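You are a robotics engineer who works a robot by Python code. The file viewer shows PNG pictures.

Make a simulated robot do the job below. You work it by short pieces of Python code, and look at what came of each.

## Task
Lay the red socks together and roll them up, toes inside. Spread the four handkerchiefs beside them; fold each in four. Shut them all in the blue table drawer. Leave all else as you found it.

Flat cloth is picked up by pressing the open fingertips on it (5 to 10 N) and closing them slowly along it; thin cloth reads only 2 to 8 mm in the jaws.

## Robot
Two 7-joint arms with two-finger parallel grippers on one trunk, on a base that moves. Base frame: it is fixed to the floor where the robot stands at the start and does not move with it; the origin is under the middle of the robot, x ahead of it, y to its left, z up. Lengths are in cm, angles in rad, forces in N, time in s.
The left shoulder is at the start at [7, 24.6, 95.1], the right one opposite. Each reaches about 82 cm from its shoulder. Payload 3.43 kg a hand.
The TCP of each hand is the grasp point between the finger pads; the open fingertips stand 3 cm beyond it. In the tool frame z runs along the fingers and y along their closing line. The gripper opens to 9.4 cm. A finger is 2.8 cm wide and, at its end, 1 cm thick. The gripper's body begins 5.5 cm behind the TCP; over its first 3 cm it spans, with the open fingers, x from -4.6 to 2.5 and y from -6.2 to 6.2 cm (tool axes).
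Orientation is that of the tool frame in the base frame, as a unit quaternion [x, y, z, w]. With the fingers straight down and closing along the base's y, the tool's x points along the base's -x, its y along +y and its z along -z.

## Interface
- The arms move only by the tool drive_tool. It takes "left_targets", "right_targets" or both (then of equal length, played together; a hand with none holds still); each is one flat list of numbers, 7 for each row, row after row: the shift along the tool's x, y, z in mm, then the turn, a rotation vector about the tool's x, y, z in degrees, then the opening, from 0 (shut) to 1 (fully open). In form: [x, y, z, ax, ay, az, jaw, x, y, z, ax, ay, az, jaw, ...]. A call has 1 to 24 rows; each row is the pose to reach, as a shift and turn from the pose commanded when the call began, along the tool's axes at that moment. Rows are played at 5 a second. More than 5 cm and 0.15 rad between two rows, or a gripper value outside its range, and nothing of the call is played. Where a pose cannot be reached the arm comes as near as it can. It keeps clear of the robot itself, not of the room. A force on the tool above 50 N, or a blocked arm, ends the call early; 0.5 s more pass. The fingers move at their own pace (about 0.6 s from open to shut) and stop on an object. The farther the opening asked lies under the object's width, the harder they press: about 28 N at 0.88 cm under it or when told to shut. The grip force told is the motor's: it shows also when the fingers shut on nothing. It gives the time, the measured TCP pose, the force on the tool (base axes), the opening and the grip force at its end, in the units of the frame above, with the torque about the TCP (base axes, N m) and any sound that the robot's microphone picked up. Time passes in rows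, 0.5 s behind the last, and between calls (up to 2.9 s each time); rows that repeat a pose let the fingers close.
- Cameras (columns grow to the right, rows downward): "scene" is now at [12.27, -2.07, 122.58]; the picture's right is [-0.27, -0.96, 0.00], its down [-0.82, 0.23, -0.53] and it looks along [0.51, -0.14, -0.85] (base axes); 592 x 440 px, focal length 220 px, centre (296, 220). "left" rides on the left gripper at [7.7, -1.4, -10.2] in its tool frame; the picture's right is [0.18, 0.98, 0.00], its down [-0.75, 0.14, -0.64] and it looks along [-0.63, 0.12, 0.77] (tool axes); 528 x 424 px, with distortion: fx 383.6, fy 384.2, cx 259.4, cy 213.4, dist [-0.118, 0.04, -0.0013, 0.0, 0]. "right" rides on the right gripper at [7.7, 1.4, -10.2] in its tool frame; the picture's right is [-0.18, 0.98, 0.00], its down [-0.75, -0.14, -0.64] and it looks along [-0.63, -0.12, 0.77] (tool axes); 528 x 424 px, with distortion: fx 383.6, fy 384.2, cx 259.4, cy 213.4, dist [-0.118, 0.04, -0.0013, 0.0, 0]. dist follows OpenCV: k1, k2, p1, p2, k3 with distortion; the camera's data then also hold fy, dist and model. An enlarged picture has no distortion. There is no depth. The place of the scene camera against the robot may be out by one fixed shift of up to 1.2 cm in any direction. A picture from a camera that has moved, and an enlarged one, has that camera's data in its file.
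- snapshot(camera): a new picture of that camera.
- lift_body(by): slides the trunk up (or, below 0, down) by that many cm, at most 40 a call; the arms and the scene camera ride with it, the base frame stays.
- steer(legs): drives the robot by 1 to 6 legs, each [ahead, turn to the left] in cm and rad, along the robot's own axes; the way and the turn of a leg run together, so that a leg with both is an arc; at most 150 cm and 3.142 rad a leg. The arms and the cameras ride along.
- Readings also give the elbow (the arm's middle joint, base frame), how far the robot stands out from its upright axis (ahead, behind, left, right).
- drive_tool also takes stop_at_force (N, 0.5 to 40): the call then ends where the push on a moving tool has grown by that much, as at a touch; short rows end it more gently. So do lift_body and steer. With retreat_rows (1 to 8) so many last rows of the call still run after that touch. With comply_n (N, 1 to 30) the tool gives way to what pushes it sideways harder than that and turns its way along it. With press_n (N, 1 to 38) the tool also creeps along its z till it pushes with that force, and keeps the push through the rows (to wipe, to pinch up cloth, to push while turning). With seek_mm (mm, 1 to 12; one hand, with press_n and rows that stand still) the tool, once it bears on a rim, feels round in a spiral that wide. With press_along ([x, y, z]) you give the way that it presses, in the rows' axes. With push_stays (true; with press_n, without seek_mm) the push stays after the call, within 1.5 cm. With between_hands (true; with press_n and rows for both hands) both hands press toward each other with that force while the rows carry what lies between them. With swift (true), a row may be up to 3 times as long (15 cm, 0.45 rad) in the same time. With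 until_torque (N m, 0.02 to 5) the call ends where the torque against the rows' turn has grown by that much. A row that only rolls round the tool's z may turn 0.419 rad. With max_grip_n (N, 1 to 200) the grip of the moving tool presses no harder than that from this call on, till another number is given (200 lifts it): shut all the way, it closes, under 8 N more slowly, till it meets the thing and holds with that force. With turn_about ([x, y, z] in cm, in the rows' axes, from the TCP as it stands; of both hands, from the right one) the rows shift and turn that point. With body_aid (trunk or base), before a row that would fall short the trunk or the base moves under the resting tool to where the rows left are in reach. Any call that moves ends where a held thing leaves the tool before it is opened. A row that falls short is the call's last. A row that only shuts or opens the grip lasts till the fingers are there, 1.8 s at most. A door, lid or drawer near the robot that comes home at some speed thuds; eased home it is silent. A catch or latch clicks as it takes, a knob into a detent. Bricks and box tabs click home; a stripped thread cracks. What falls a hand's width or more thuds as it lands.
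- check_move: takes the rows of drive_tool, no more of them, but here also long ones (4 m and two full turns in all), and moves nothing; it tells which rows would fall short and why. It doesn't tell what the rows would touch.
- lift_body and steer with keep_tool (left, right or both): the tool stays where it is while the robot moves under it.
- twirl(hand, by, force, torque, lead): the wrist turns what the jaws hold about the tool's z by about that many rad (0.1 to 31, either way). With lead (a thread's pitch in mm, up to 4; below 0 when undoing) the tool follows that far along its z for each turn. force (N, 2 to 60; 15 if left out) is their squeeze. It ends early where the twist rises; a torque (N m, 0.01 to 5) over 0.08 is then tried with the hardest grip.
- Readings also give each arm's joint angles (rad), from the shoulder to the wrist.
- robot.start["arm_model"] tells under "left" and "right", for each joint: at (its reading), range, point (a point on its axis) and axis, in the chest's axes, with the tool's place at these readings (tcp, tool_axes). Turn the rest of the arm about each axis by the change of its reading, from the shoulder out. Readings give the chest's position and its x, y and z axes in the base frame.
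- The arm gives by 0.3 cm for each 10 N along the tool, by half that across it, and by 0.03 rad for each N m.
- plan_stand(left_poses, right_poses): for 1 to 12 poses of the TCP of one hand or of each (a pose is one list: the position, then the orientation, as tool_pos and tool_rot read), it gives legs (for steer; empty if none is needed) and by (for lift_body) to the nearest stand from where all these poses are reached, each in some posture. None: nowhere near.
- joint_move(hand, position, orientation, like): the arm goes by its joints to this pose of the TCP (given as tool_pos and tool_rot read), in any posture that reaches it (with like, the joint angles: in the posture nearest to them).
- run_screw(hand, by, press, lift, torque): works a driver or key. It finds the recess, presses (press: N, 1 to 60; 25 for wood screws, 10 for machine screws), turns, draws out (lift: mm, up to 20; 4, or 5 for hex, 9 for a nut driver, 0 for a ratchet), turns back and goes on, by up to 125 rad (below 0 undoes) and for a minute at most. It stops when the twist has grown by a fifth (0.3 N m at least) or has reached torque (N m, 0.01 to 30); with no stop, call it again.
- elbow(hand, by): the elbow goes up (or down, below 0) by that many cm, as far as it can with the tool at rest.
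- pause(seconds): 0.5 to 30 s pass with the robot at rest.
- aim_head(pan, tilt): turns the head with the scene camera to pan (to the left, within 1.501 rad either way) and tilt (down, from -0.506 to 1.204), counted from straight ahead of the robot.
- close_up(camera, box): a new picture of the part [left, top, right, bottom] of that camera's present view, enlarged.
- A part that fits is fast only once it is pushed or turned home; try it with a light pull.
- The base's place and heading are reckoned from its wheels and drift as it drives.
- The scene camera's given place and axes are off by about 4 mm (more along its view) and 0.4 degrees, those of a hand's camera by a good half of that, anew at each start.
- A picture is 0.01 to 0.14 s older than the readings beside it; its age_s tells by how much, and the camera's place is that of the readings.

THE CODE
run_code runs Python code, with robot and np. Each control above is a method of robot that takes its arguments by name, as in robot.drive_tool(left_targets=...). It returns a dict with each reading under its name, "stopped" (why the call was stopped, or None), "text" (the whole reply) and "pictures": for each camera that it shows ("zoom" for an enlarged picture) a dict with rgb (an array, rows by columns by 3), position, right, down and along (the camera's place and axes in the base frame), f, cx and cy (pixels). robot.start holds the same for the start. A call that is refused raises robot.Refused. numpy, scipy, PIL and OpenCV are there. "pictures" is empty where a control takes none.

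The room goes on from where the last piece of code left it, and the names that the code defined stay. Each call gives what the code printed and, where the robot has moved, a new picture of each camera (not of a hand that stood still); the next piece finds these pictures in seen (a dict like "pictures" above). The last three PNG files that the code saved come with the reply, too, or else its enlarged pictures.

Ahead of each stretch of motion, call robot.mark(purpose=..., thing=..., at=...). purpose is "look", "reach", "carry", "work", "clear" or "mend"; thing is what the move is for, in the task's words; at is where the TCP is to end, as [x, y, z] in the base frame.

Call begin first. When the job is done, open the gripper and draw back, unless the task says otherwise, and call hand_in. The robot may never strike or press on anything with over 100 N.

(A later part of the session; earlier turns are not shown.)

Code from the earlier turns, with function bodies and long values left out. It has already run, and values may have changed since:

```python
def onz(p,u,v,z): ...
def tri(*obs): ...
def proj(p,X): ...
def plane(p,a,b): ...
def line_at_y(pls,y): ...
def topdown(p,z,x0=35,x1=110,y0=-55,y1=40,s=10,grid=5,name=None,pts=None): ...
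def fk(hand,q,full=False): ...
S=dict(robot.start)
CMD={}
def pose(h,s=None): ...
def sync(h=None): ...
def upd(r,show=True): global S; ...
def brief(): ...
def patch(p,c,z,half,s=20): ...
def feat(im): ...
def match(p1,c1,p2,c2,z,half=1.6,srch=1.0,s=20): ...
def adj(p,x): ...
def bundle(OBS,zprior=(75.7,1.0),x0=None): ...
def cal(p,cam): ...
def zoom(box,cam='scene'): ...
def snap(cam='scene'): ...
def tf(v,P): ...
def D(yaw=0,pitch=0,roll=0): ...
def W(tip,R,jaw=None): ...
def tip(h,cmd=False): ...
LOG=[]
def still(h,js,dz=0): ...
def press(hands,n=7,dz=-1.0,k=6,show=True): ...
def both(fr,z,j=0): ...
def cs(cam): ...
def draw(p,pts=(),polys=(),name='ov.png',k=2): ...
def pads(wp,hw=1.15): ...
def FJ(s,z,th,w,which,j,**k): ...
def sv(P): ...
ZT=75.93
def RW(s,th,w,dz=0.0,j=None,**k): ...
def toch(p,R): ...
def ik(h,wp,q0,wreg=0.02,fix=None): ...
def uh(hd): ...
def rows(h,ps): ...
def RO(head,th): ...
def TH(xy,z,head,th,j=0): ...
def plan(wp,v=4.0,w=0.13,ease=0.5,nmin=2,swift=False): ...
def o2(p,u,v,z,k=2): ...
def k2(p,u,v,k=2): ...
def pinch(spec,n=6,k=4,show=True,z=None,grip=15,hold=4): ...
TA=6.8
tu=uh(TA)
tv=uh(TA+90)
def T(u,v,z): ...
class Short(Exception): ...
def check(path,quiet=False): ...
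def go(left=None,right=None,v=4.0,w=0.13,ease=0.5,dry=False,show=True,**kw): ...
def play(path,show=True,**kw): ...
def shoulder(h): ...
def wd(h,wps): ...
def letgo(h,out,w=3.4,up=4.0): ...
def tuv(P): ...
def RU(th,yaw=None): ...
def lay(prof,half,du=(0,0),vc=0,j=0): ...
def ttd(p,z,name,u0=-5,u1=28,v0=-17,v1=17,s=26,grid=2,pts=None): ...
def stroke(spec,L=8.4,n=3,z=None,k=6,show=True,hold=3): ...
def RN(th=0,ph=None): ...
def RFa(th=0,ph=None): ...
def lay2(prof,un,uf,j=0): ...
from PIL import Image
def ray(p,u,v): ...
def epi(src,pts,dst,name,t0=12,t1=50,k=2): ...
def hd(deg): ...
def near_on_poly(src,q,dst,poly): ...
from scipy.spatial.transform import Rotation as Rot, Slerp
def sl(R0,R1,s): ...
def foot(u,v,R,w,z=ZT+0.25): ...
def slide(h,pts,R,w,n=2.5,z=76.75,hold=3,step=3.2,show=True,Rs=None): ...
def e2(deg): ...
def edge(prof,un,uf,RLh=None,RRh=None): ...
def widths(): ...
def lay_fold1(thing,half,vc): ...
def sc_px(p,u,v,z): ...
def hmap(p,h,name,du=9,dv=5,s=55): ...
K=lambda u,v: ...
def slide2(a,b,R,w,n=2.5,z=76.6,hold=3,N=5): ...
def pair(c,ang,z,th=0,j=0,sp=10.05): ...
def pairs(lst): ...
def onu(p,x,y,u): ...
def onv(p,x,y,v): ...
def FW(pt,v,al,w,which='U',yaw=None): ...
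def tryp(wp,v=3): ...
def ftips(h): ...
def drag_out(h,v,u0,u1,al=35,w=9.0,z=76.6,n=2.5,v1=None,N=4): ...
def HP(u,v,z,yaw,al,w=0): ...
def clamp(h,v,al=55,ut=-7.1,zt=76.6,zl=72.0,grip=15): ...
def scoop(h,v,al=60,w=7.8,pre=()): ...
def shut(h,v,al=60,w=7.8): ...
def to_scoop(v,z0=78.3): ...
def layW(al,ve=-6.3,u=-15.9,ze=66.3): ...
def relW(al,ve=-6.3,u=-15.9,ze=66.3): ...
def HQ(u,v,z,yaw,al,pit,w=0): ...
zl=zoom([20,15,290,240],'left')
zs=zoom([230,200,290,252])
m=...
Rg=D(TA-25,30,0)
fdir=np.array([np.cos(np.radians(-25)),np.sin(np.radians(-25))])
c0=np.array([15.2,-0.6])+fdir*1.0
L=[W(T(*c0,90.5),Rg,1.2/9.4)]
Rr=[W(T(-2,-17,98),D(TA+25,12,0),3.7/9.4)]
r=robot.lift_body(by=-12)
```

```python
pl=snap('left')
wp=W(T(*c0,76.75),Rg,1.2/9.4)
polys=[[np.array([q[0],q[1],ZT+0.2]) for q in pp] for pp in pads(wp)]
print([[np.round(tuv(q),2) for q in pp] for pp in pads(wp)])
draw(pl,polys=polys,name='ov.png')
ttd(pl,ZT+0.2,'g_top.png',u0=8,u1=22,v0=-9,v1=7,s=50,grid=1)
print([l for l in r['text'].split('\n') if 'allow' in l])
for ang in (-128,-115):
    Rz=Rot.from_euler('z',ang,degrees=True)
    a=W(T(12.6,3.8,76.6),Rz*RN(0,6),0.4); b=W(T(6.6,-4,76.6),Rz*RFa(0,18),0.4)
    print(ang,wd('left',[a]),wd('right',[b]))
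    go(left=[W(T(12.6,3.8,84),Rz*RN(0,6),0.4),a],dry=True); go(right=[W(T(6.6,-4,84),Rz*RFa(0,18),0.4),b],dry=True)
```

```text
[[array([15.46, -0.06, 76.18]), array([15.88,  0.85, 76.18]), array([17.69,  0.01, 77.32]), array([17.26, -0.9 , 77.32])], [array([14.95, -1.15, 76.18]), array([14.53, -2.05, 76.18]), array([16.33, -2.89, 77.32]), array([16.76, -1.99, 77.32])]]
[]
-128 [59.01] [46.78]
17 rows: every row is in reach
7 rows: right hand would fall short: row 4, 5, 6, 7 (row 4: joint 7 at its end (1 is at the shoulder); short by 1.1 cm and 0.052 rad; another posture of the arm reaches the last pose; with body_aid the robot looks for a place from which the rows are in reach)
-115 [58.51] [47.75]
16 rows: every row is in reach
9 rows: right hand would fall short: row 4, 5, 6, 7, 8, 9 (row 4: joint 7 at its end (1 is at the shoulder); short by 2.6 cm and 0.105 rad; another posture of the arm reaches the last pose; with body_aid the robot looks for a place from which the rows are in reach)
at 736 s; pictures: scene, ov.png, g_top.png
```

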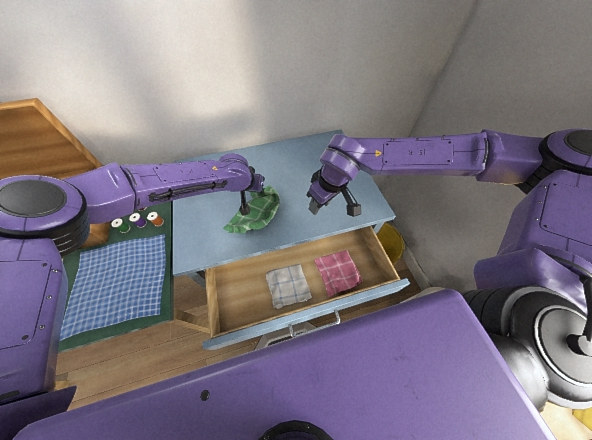

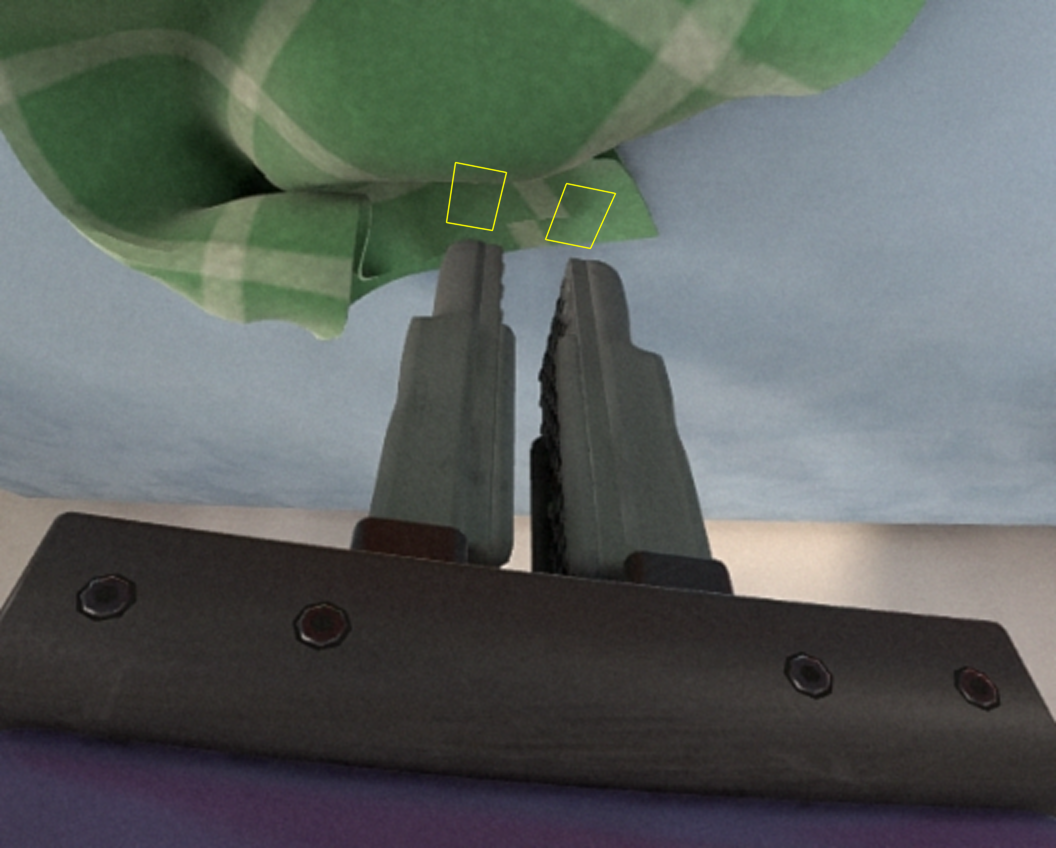

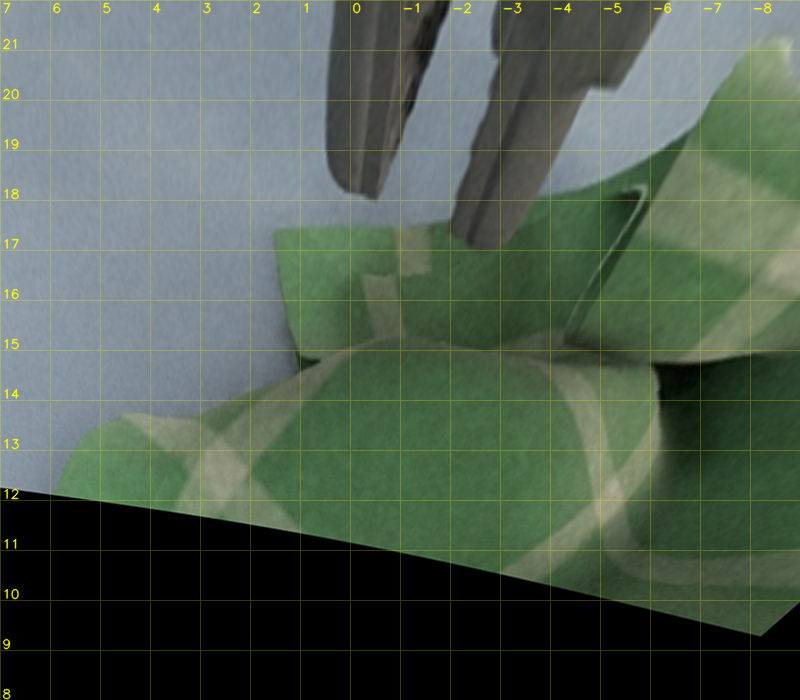

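```python
print([j['range'] for j in robot.start['arm_model']['right']['joints']] if 'joints' in robot.start['arm_model']['right'] else robot.start['arm_model']['right'])
c0=np.array([15.3,-0.75])+fdir*1.0
Rg2=D(TA-42,30,0); fd2=np.array([np.cos(np.radians(-42)),np.sin(np.radians(-42))])
c1=np.array([20.4,-4.1])+fd2*1.0
pts=[c0,c0+[2.6,-1.1],c1]
print(wd('left',[W(T(*c1,76.7),Rg2)]))
robot.mark(purpose='mend',thing='green handkerchief',at=list(map(float,W(T(*c1,76.7),Rg2)[0])))
play({'left':[W(T(*(c0-fdir*0.3),77.6),Rg,1.2/9.4),W(T(*(c0-fdir*0.15),77.05),Rg,1.2/9.4)]},False)
r=slide('left',[c0-fdir*0.1]+pts[1:],Rg,1.2/9.4,n=2.5,z=76.95,step=1.6,Rs=Rg2)
print(tuv(tip('left')))
```

```text
{'at': [2.69304, 0.8594, 0.44593, 2.1492, 1.68756, 1.36537, -2.73511], 'range': [[-1.15192, 2.96706], [-0.40143, 2.56563], [-2.56563, 2.56563], [0.03491, 2.51327], [-2.86234, 2.86234], [-2.86234, 2.86234], [-3.00197, 3.00197]], 'point': [[6.99, -17.7, 0.01], [6.99, -24.62, 0.01], [9.45, -31.2, 5.12], [18.02, -45.71, 16.76], [27.17, -40.18, 13.75], [41.83, -25.4, 4.59], [41.82, -25.4, -0.91]], 'axis': [[0.0, -1.0, 0.0001], [0.9011, 0.0, -0.4336], [0.2831, -0.7574, 0.5884], [-0.0923, 0.5892, 0.8027], [0.6446, 0.6498, -0.4028], [-0.3396, 0.7975, -0.4987], [-0.0009, 0.0014, -1.0]], 'slides': [False, False, False, False, False, False, False], 'tcp': [41.81, -25.38, -14.41], 'tool_axes': [[-1.0, 0.004, 0.001], [0.004, 1.0, 0.0014], [-0.0009, 0.0014, -1.0]]}
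[59.87]
t 739.4 stopped: None
  left pos [74.22 -3.35 79.7 ] z [ 0.41 -0.28 -0.87] y [0.58 0.82 0.  ] F [-1.2 -1.8 -0.7] w 1.11 gf 0.1 q [ 1.46  0.    1.18  0.81 -1.23 -0.81  0.32]
  right pos [ 53.56 -19.37  88.72] z [ 0.17  0.11 -0.98] y [-0.53  0.85  0.  ] F [-0.4  1.4 -1.2] w 3.55 gf 0.0 q [ 1.75  1.05  1.25  2.17  1.    1.45 -2.86]
[21.03 -4.72 77.09]
at 739 s; pictures: scene, left
```

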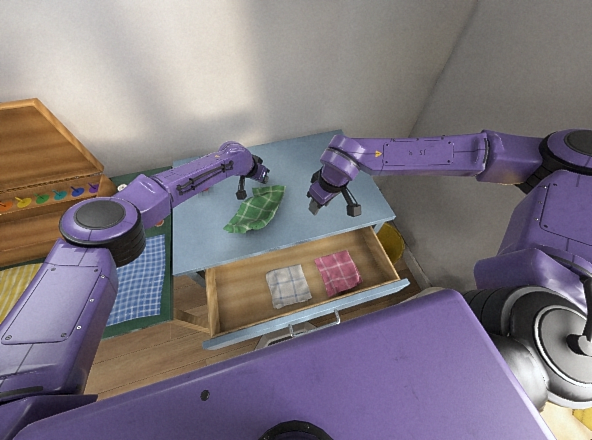

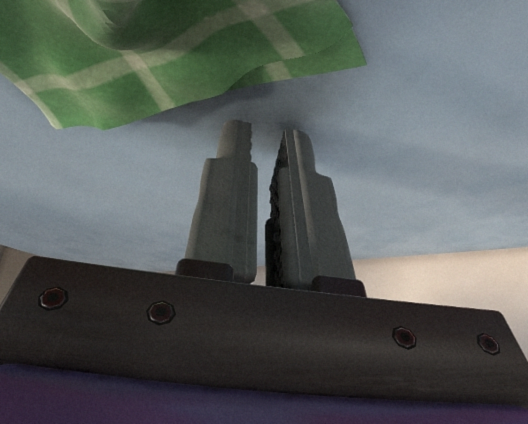

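```python
zs=zoom([218,175,298,245])
Image.fromarray(zs['rgb']).resize((zs['rgb'].shape[1]*2,zs['rgb'].shape[0]*2),Image.LANCZOS).save('s.png')
ttd(zs,ZT+0.2,'g_top.png',u0=-6,u1=26,v0=-16,v1=16,s=26)
pl=snap('left'); ttd(pl,ZT+0.2,'g_l.png',u0=8,u1=24,v0=-14,v1=6,s=40,grid=1)
print(LOG[-1][:600])
```

```text
clock: 739.4
left_tool_pos: [74.22, -3.35, 79.7]
left_tool_rot: [0.293, 0.921, -0.076, 0.245]
left_force: [-1.2, -1.8, -0.7]
left_wrist_torque: [0.18, -0.14, 0.18]
left_grip_width: 1.11
left_finger_force: 0.1
left_joint angles: [1.461, 0.002, 1.182, 0.815, -1.229, -0.812, 0.321]
left_elbow: [40.3, 19.9, 107.4]
right_tool_pos: [53.56, -19.37, 88.72]
right_tool_rot: [-0.274, 0.956, 0.029, 0.097]
right_force: [-0.4, 1.4, -1.2]
right_wrist_torque: [-0.18, -0.08, -0.01]
right_grip_width: 3.55
right_finger_force: 0.0
right_joint angles: [1.749, 1.049, 1.246, 2.171, 1.0, 1.449, -2.862]
right_elbow: [
at 739 s; pictures: s.png, g_top.png, g_l.png
```

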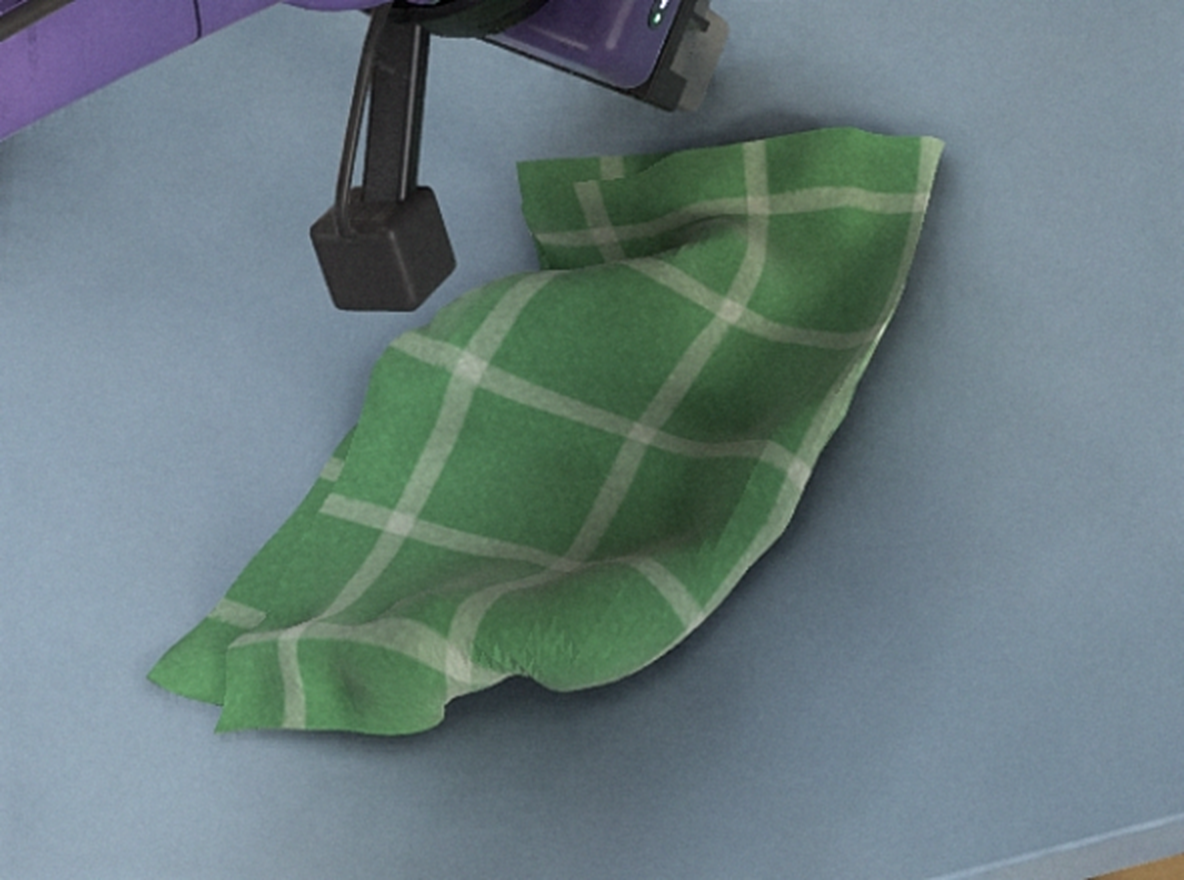

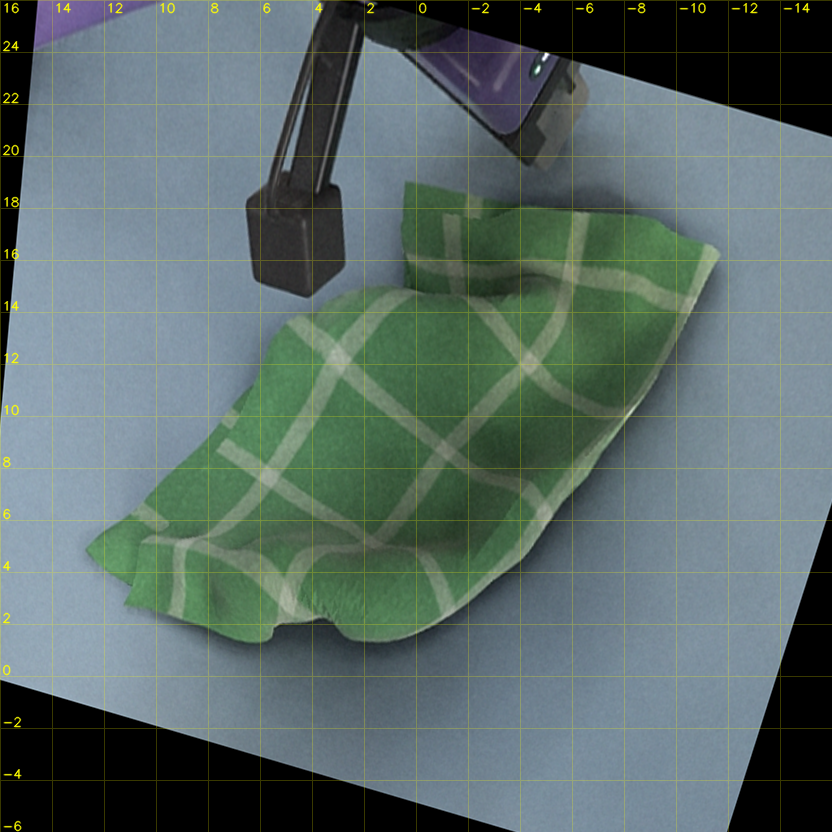

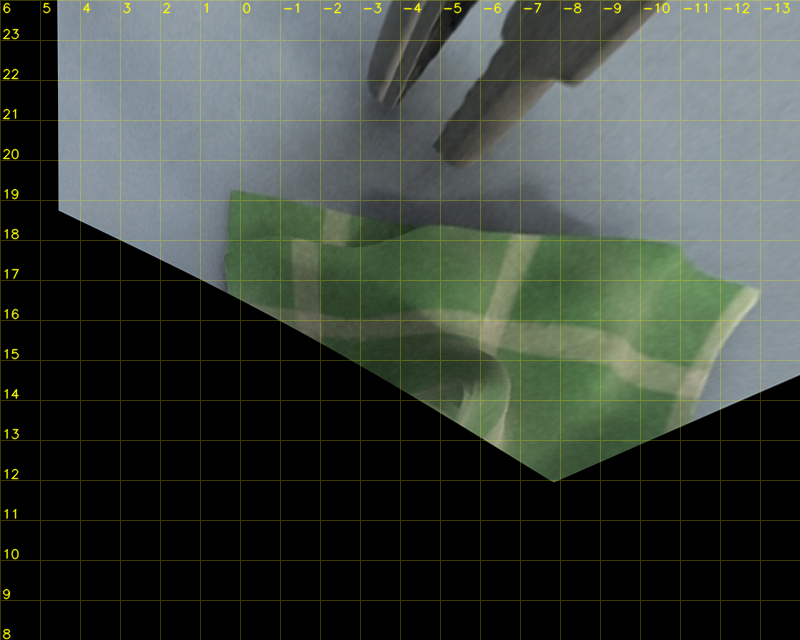

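```python
Rg=D(TA-28,35,0); fdir=np.array([np.cos(np.radians(-28)),np.sin(np.radians(-28))])
a=np.array([16.95,-1.25])+fdir*0.94; b=np.array([21.2,-2.9])+fdir*0.94
print(wd('left',[W(T(*b,76.7),Rg)]))
robot.mark(purpose='mend',thing='green handkerchief',at=list(map(float,W(T(*b,76.7),Rg)[0])))
go(left=[W(T(20.2,-3.4,78.6),sl(Rg2,Rg,0.5),1.2/9.4),W(T(*(a+[0.2,-0.1]),78.3),Rg,1.2/9.4),W(T(*a,76.85),Rg,1.2/9.4)],v=[2,2,1.2],show=True)
ps=[W(T(*a,76.8-0.01*i),Rg,1.2/9.4) for i in range(4)]
N=6
for i in range(1,N+1):
    t=i/N;s=0.5*t+0.5*t*t*(3-2*t);ps.append(W(T(*(a+(b-a)*s),76.76),Rg,1.2/9.4))
assert check({'left':ps},True)['ok']
r=play({'left':ps},True,press_n=4,press_along=[float(x) for x in CMD['left'][1].inv().apply([0,0,-1])])
print(tuv(tip('left')))
zs=zoom([218,170,298,245])
Image.fromarray(zs['rgb']).resize((zs['rgb'].shape[1]*2,zs['rgb'].shape[0]*2),Image.LANCZOS).save('s.png')
ttd(zs,ZT+0.2,'g_top.png',u0=-6,u1=26,v0=-16,v1=16,s=26)
```

```text
[58.31]
t 740.9 stopped: None
  left pos [70.23 -0.88 79.35] z [ 0.54 -0.21 -0.82] y [0.37 0.93 0.  ] F [-0.9 -2.1  0.2] w 1.11 gf 0.1 q [ 1.66  0.13  0.92  1.27 -1.71 -0.62  1.15]
  right pos [ 53.52 -19.36  88.72] z [ 0.17  0.11 -0.98] y [-0.53  0.85  0.  ] F [-0.2  1.7 -0.6] w 3.55 gf 0.1 q [ 1.75  1.05  1.25  2.17  1.    1.45 -2.86]
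t 743.4 stopped: None
  left pos [74.63 -2.06 79.34] z [ 0.54 -0.21 -0.82] y [0.36 0.93 0.  ] F [-2.9 -1.8  2.5] w 1.11 gf 0.1 q [ 1.55  0.01  0.98  0.95 -1.48 -0.64  0.85]
  right pos [ 53.49 -19.36  88.73] z [ 0.17  0.11 -0.98] y [-0.53  0.85  0.  ] F [-0.3  1.9 -0.8] w 3.55 gf 0.1 q [ 1.75  1.05  1.25  2.17  1.    1.45 -2.86]
[22.   -3.31 76.89]
at 743 s; pictures: scene, left, s.png, g_top.png
```

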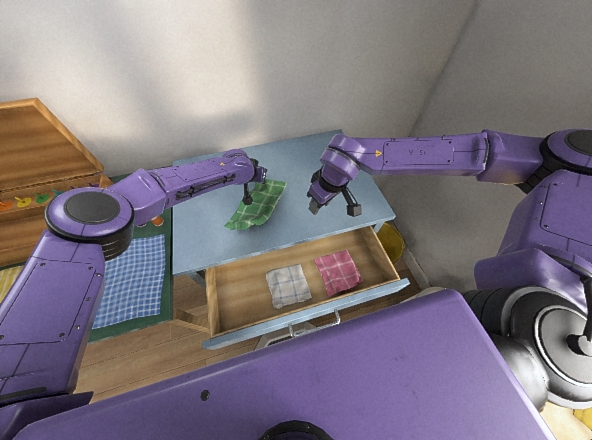

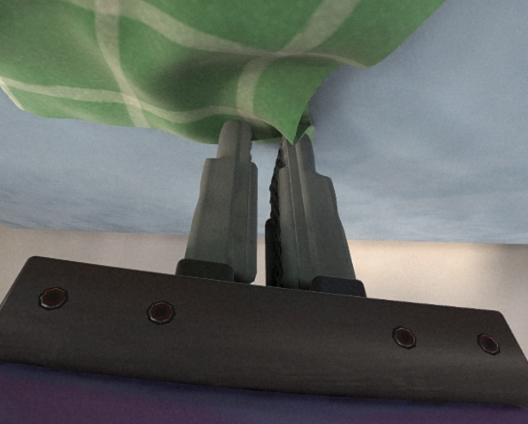

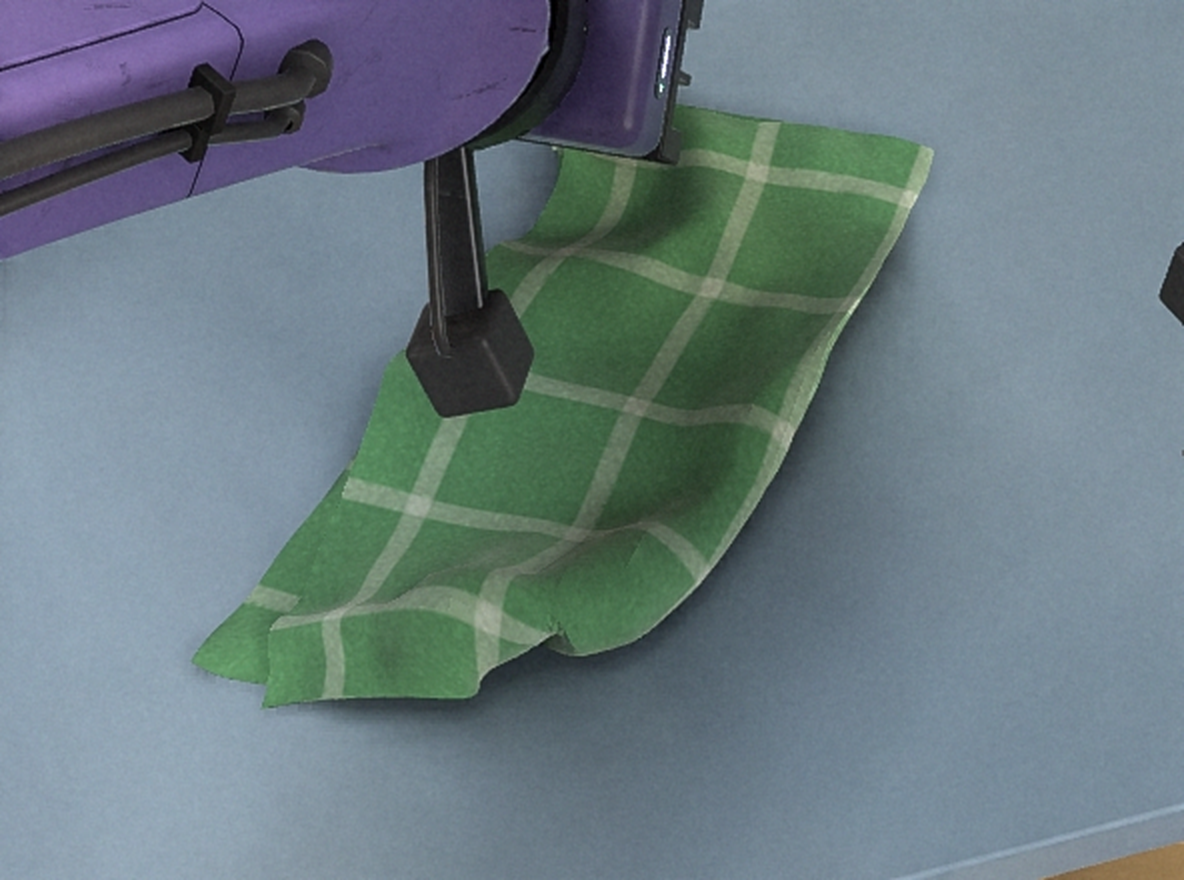

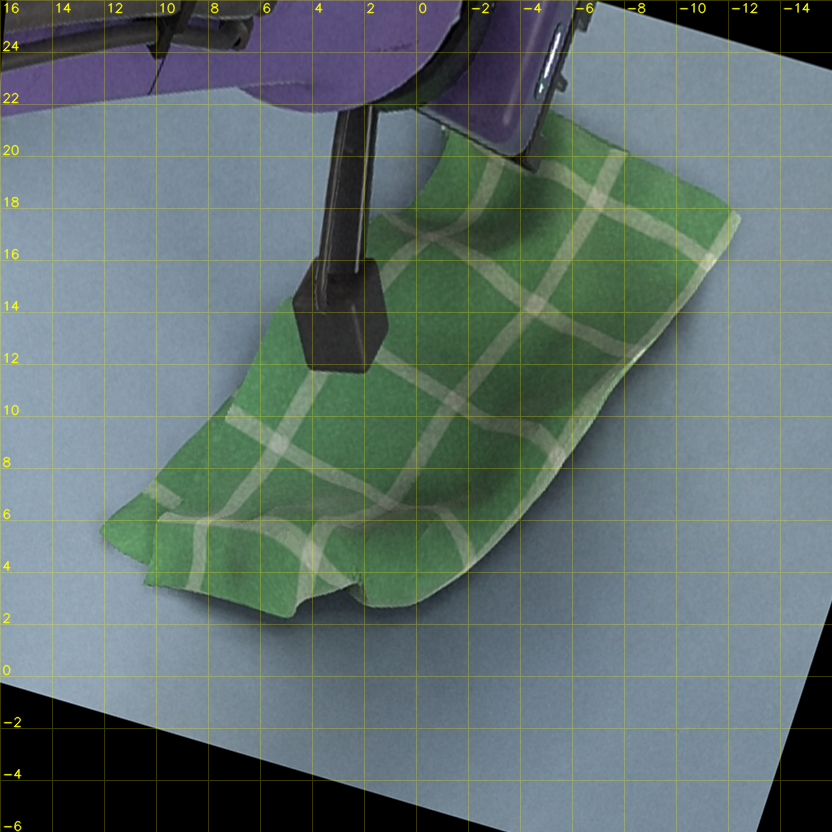

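```python
Rl=Rot.from_euler('z',-120,degrees=True)*RN(0,8)
L=[W(T(22,-3.2,79.5),Rg,2/9.4),W(T(18,1,83),sl(Rg,Rl,0.5),3.7/9.4),W(T(13.6,4.6,82.5),Rl,3.7/9.4)]
print(wd('left',L))
robot.mark(purpose='reach',thing='green handkerchief',at=list(map(float,W(T(13.6,4.2,76.6),Rl)[0])))
go(left=L,v=[2,3.5,3.5],w=0.14)
pl=snap('left');Image.fromarray(pl['rgb']).resize((1056,848),Image.LANCZOS).save('l.png')
zs=zoom([218,170,298,245])
Image.fromarray(zs['rgb']).resize((zs['rgb'].shape[1]*2,zs['rgb'].shape[0]*2),Image.LANCZOS).save('s.png')
ttd(pl,ZT+0.2,'g_l.png',u0=0,u1=26,v0=-14,v1=16,s=30,grid=2)
```

```text
[57.53 57.08 58.5 ]
t 746.9 stopped: None
  left pos [67.21  4.65 85.19] z [-0.06 -0.14 -0.99] y [ 0.92 -0.4   0.  ] F [1.3 0.5 0.1] w 3.63 gf 0.0 q [ 1.55  0.17  1.34  0.93 -0.82 -1.59 -0.89]
  right pos [ 53.55 -19.36  88.7 ] z [ 0.17  0.11 -0.98] y [-0.53  0.85  0.  ] F [-0.9  1.5 -1.1] w 3.55 gf 0.1 q [ 1.75  1.05  1.25  2.17  1.    1.45 -2.87]
at 747 s; pictures: scene, left, l.png, s.png, g_l.png
```

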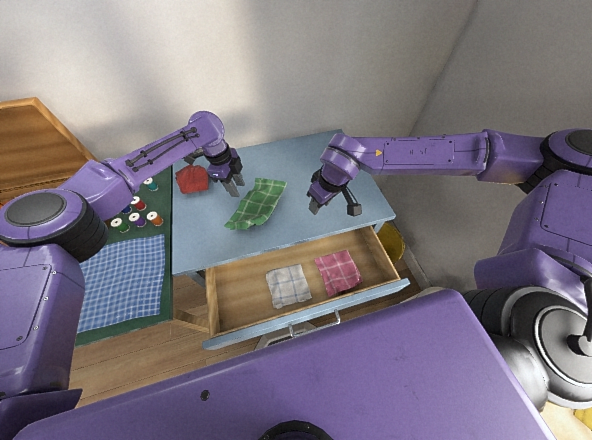

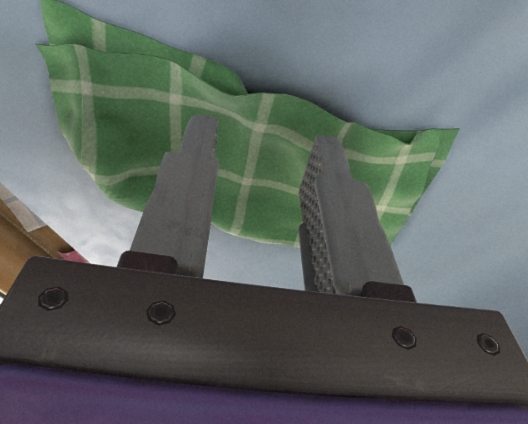

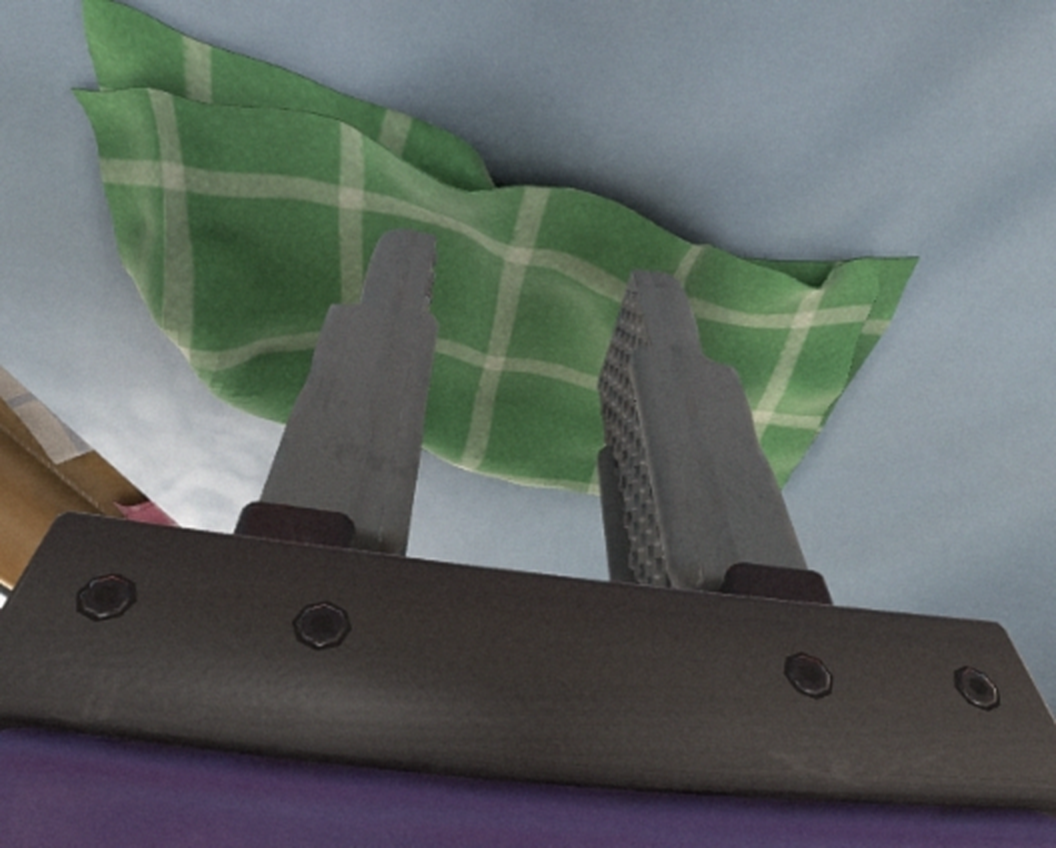

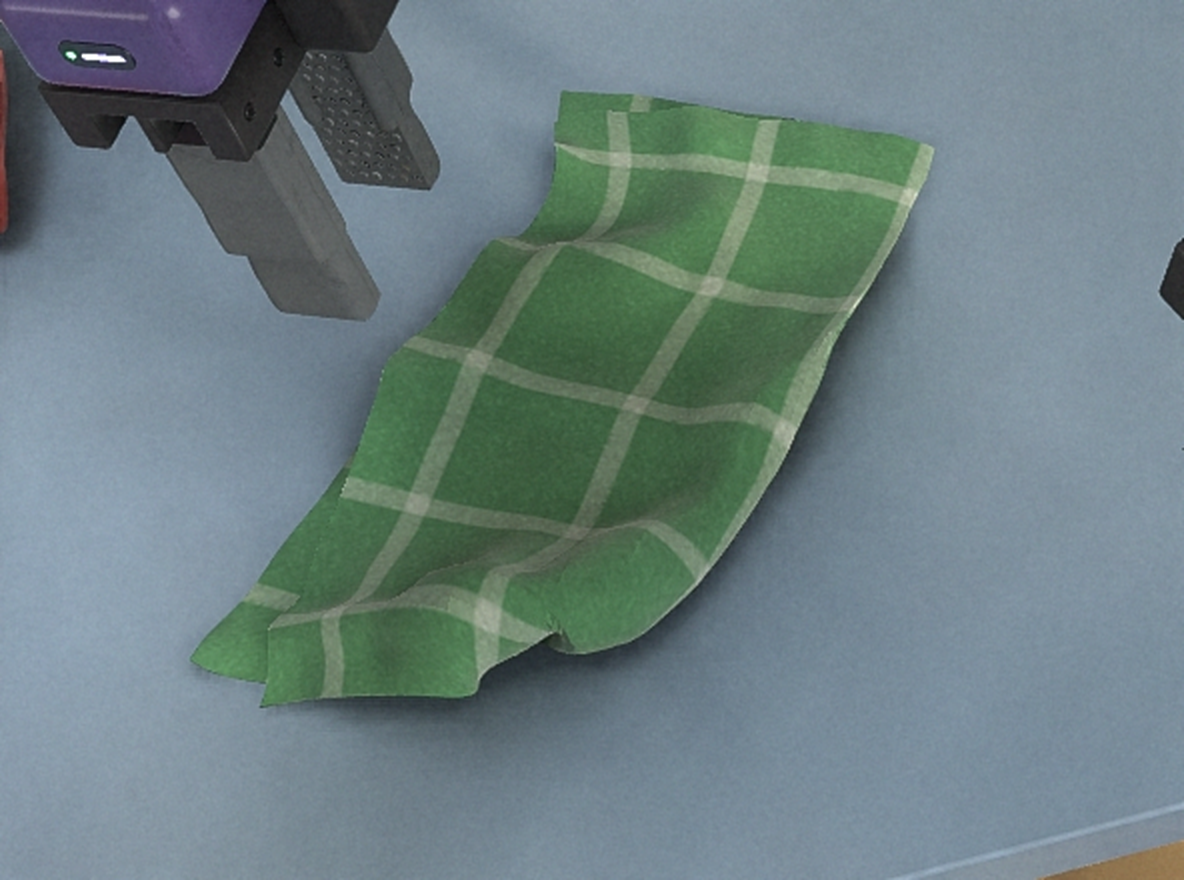

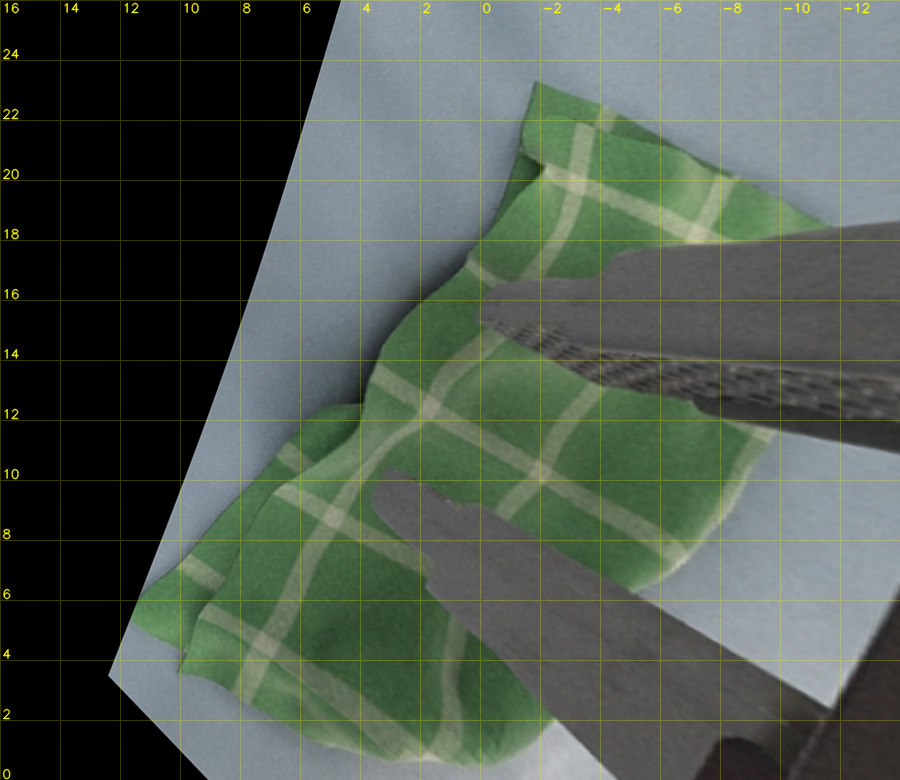

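```python
zl=zoom([170,40,390,200],'left')
im=zl['rgb'].astype(float); im=np.clip((im/255)**0.7*255,0,255).astype(np.uint8)
Image.fromarray(im).resize((im.shape[1]*2,im.shape[0]*2),Image.LANCZOS).save('l.png')
zr=zoom([330,90,528,280],'right')
Image.fromarray(zr['rgb']).resize((zr['rgb'].shape[1]*2,zr['rgb'].shape[0]*2),Image.LANCZOS).save('r.png')
m={'lowcorner':None,'upcorner':((75,90),(263,707)),'A0':((155,90),(270,625)),'A1':((170,178),(335,613)),'B0':((350,124),(345,487)),'B1':((352,200),(420,503)),'C0':((535,187),(403,343)),'C1':((518,257),(478,360)),'C2':((496,363),(637,404)),'Cc':((472,466),(785,430)),
'D0':((700,245),(497,240)),'E0':((815,288),(556,145)),'E1':((802,320),(620,160)),'farlow':((918,257),(562,91)),'A2':((178,355),(487,612))}
for k,x in m.items():
    if x is None: continue
    a,b=x;X,e=tri(k2(pl,*a),k2(zs,*b));print(k,np.round(tuv(X)-[0,0,ZT],2),e)
```

```text
upcorner [3.71 9.96 0.11] [0.51, 0.51]
A0 [5.92 9.41 0.66] [0.44, 0.44]
A1 [5.31 7.61 1.39] [0.35, 0.35]
B0 [9.89 6.97 0.63] [0.2, 0.2]
B1 [8.86 5.03 0.46] [0.19, 0.19]
C0 [13.75  4.5   1.63] [0.18, 0.18]
C1 [12.65  2.55  1.42] [0.13, 0.13]
C2 [10.42 -1.59  0.56] [0.12, 0.12]
Cc [ 8.   -5.53  1.05] [0.17, 0.17]
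D0 [17.19  1.23  1.15] [0.15, 0.15]
E0 [19.98 -1.09  1.41] [0.02, 0.02]
E1 [19.66 -2.92  0.52] [0.02, 0.02]
farlow [22.86 -1.68  0.54] [0.06, 0.06]
A2 [3.14 3.6  2.96] [0.24, 0.24]
at 747 s; pictures: l.png, r.png
```

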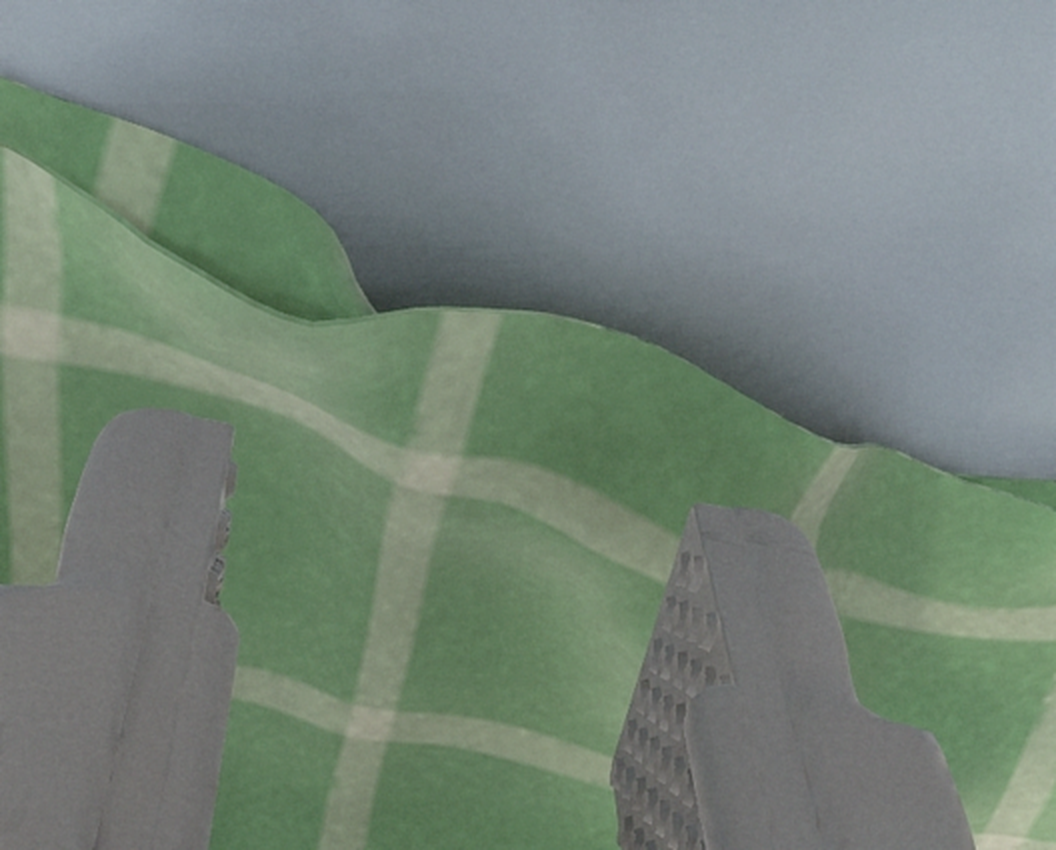

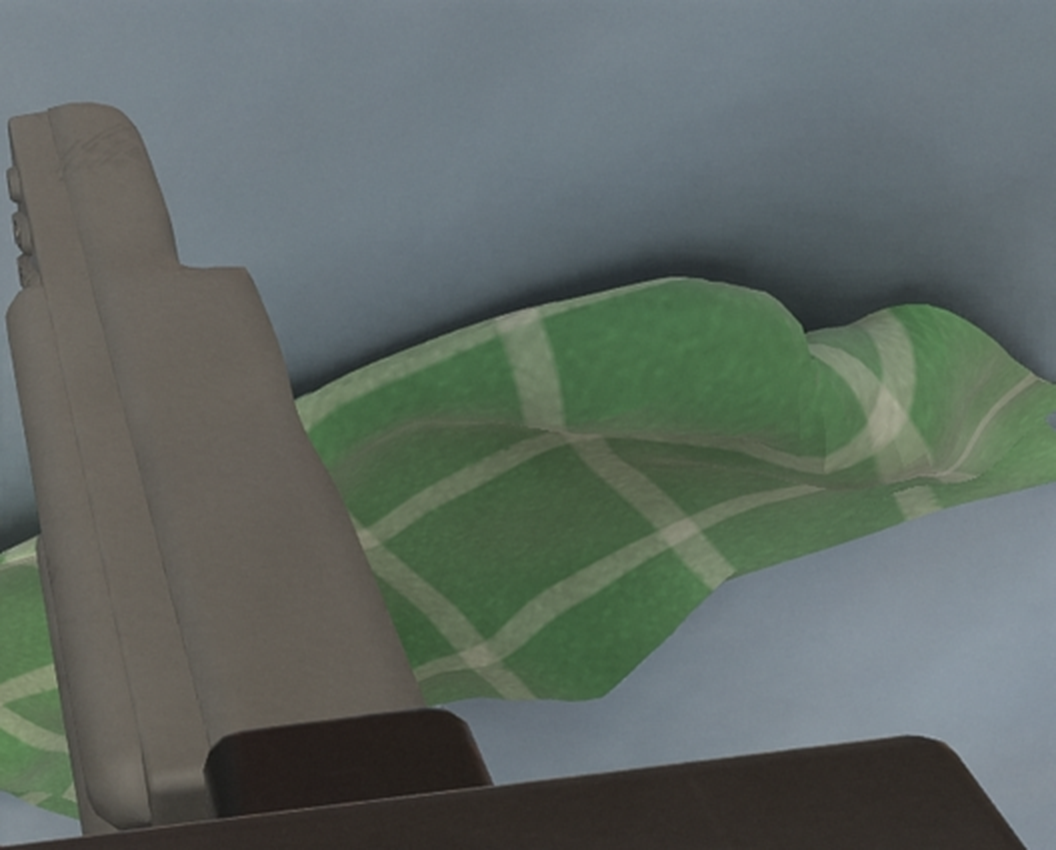

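```python
def lowest(R,w):
    c=np.array([q for pp in pads(W([0,0,0],R,w/9.4)) for q in pp]); i=np.argsort(c[:,2]); return c[i]
Ra=Rot.from_rotvec(tv*np.radians(-25))*D(TA-100)
print(np.round(lowest(Ra,0.0)[:3],2))
def gp(c,ang,z,th=0,j=0,sp=10.0,a=20,b=8):
    "like pair(), but the right hand is turned like the left one"
    Rz=Rot.from_euler('z',ang,degrees=True);d=Rz.apply(tu)*sp/2;C=T(c[0],c[1],z)
    return W(C-d,Rz*RN(th,b),j),W(C+d,Rz*RN(th,-a),j)
def gps(lst):
    o=[gp(*x) for x in lst];return dict(left=[a for a,b in o],right=[b for a,b in o])
for a_ in (16,20,24):
    l,r_=gp((11,-0.4),-120,76.6,0,0.4,10.0,a_)
    l2,r2=gp((11,-0.4),-120,84,0,0.4,16.0,a_)
    print(a_,wd('left',[l]),wd('right',[r_]))
    go(left=[l2,l],right=[r2,r_],dry=True)
```

```text
[[-0.95 -1.08 -0.5 ]
 [-0.86  1.21 -0.33]
 [-0.05 -1.15 -0.08]]
16 [59.54] [49.24]
23 rows: every row is in reach
20 [59.54] [48.38]
23 rows: every row is in reach
24 [59.54] [47.61]
23 rows: every row is in reach
at 747 s; pictures: scene
```

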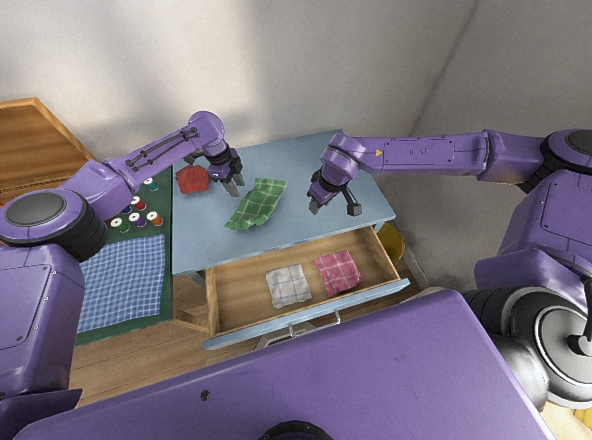

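```python
Ra=RU(-25,TA-80); fa=np.array([np.cos(np.radians(10)),np.sin(np.radians(10))])
aR=np.array([21.7,-2.5])+0.91*fa
Rl=Rot.from_euler('z',-126,degrees=True)*RN(0,8)
aL=np.array([5.9,9.3])
robot.mark(purpose='mend',thing='green handkerchief',at=list(map(float,W(T(*aL,76.4),Rl)[0])))
L=[W(T(7.5,9.5,82),Rl,2.0/9.4),W(T(*(aL+[0.2,0.2]),80),Rl,1.2/9.4),W(T(*aL,78.2),Rl,1.2/9.4)]
Rr=[W(T(14,-11,84),sl(CMD['right'][1],Ra,0.7),1.5/9.4),W(T(*(aR+[-0.5,-0.7]),80.3),Ra,0),W(T(*aR,78.2),Ra,0)]
print(wd('right',Rr))
go(left=L,right=Rr,v=[4.5,3.5,1.5],w=0.14)
pl=snap('left');pr=snap('right')
draw(pl,polys=[[np.array([q[0],q[1],ZT+0.2]) for q in pp] for pp in pads(W(T(*aL,76.4),Rl,1.2/9.4))],name='l.png')
draw(pr,polys=[[np.array([q[0],q[1],ZT+0.2]) for q in pp] for pp in pads(W(T(*aR,76.55),Ra,0))],name='r.png')
```

```text
[47.65 57.13 58.27]
t 750.6 stopped: None
  left pos [59.03  8.39 80.95] z [-0.07 -0.12 -0.99] y [ 0.87 -0.49 -0.  ] F [1.3 0.6 0.7] w 1.18 gf 0.1 q [ 1.54  0.47  1.29  1.44 -1.   -1.46 -0.85]
  right pos [75.47 -1.98 80.88] z [ 0.4   0.12 -0.91] y [0.87 0.26 0.42] F [-0.3  0.9 -1.4] w 0.0 gf 21.7 q [ 1.36  0.17  1.51  0.95  0.83  1.21 -1.19]
at 751 s; pictures: scene, right, left, l.png, r.png
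```

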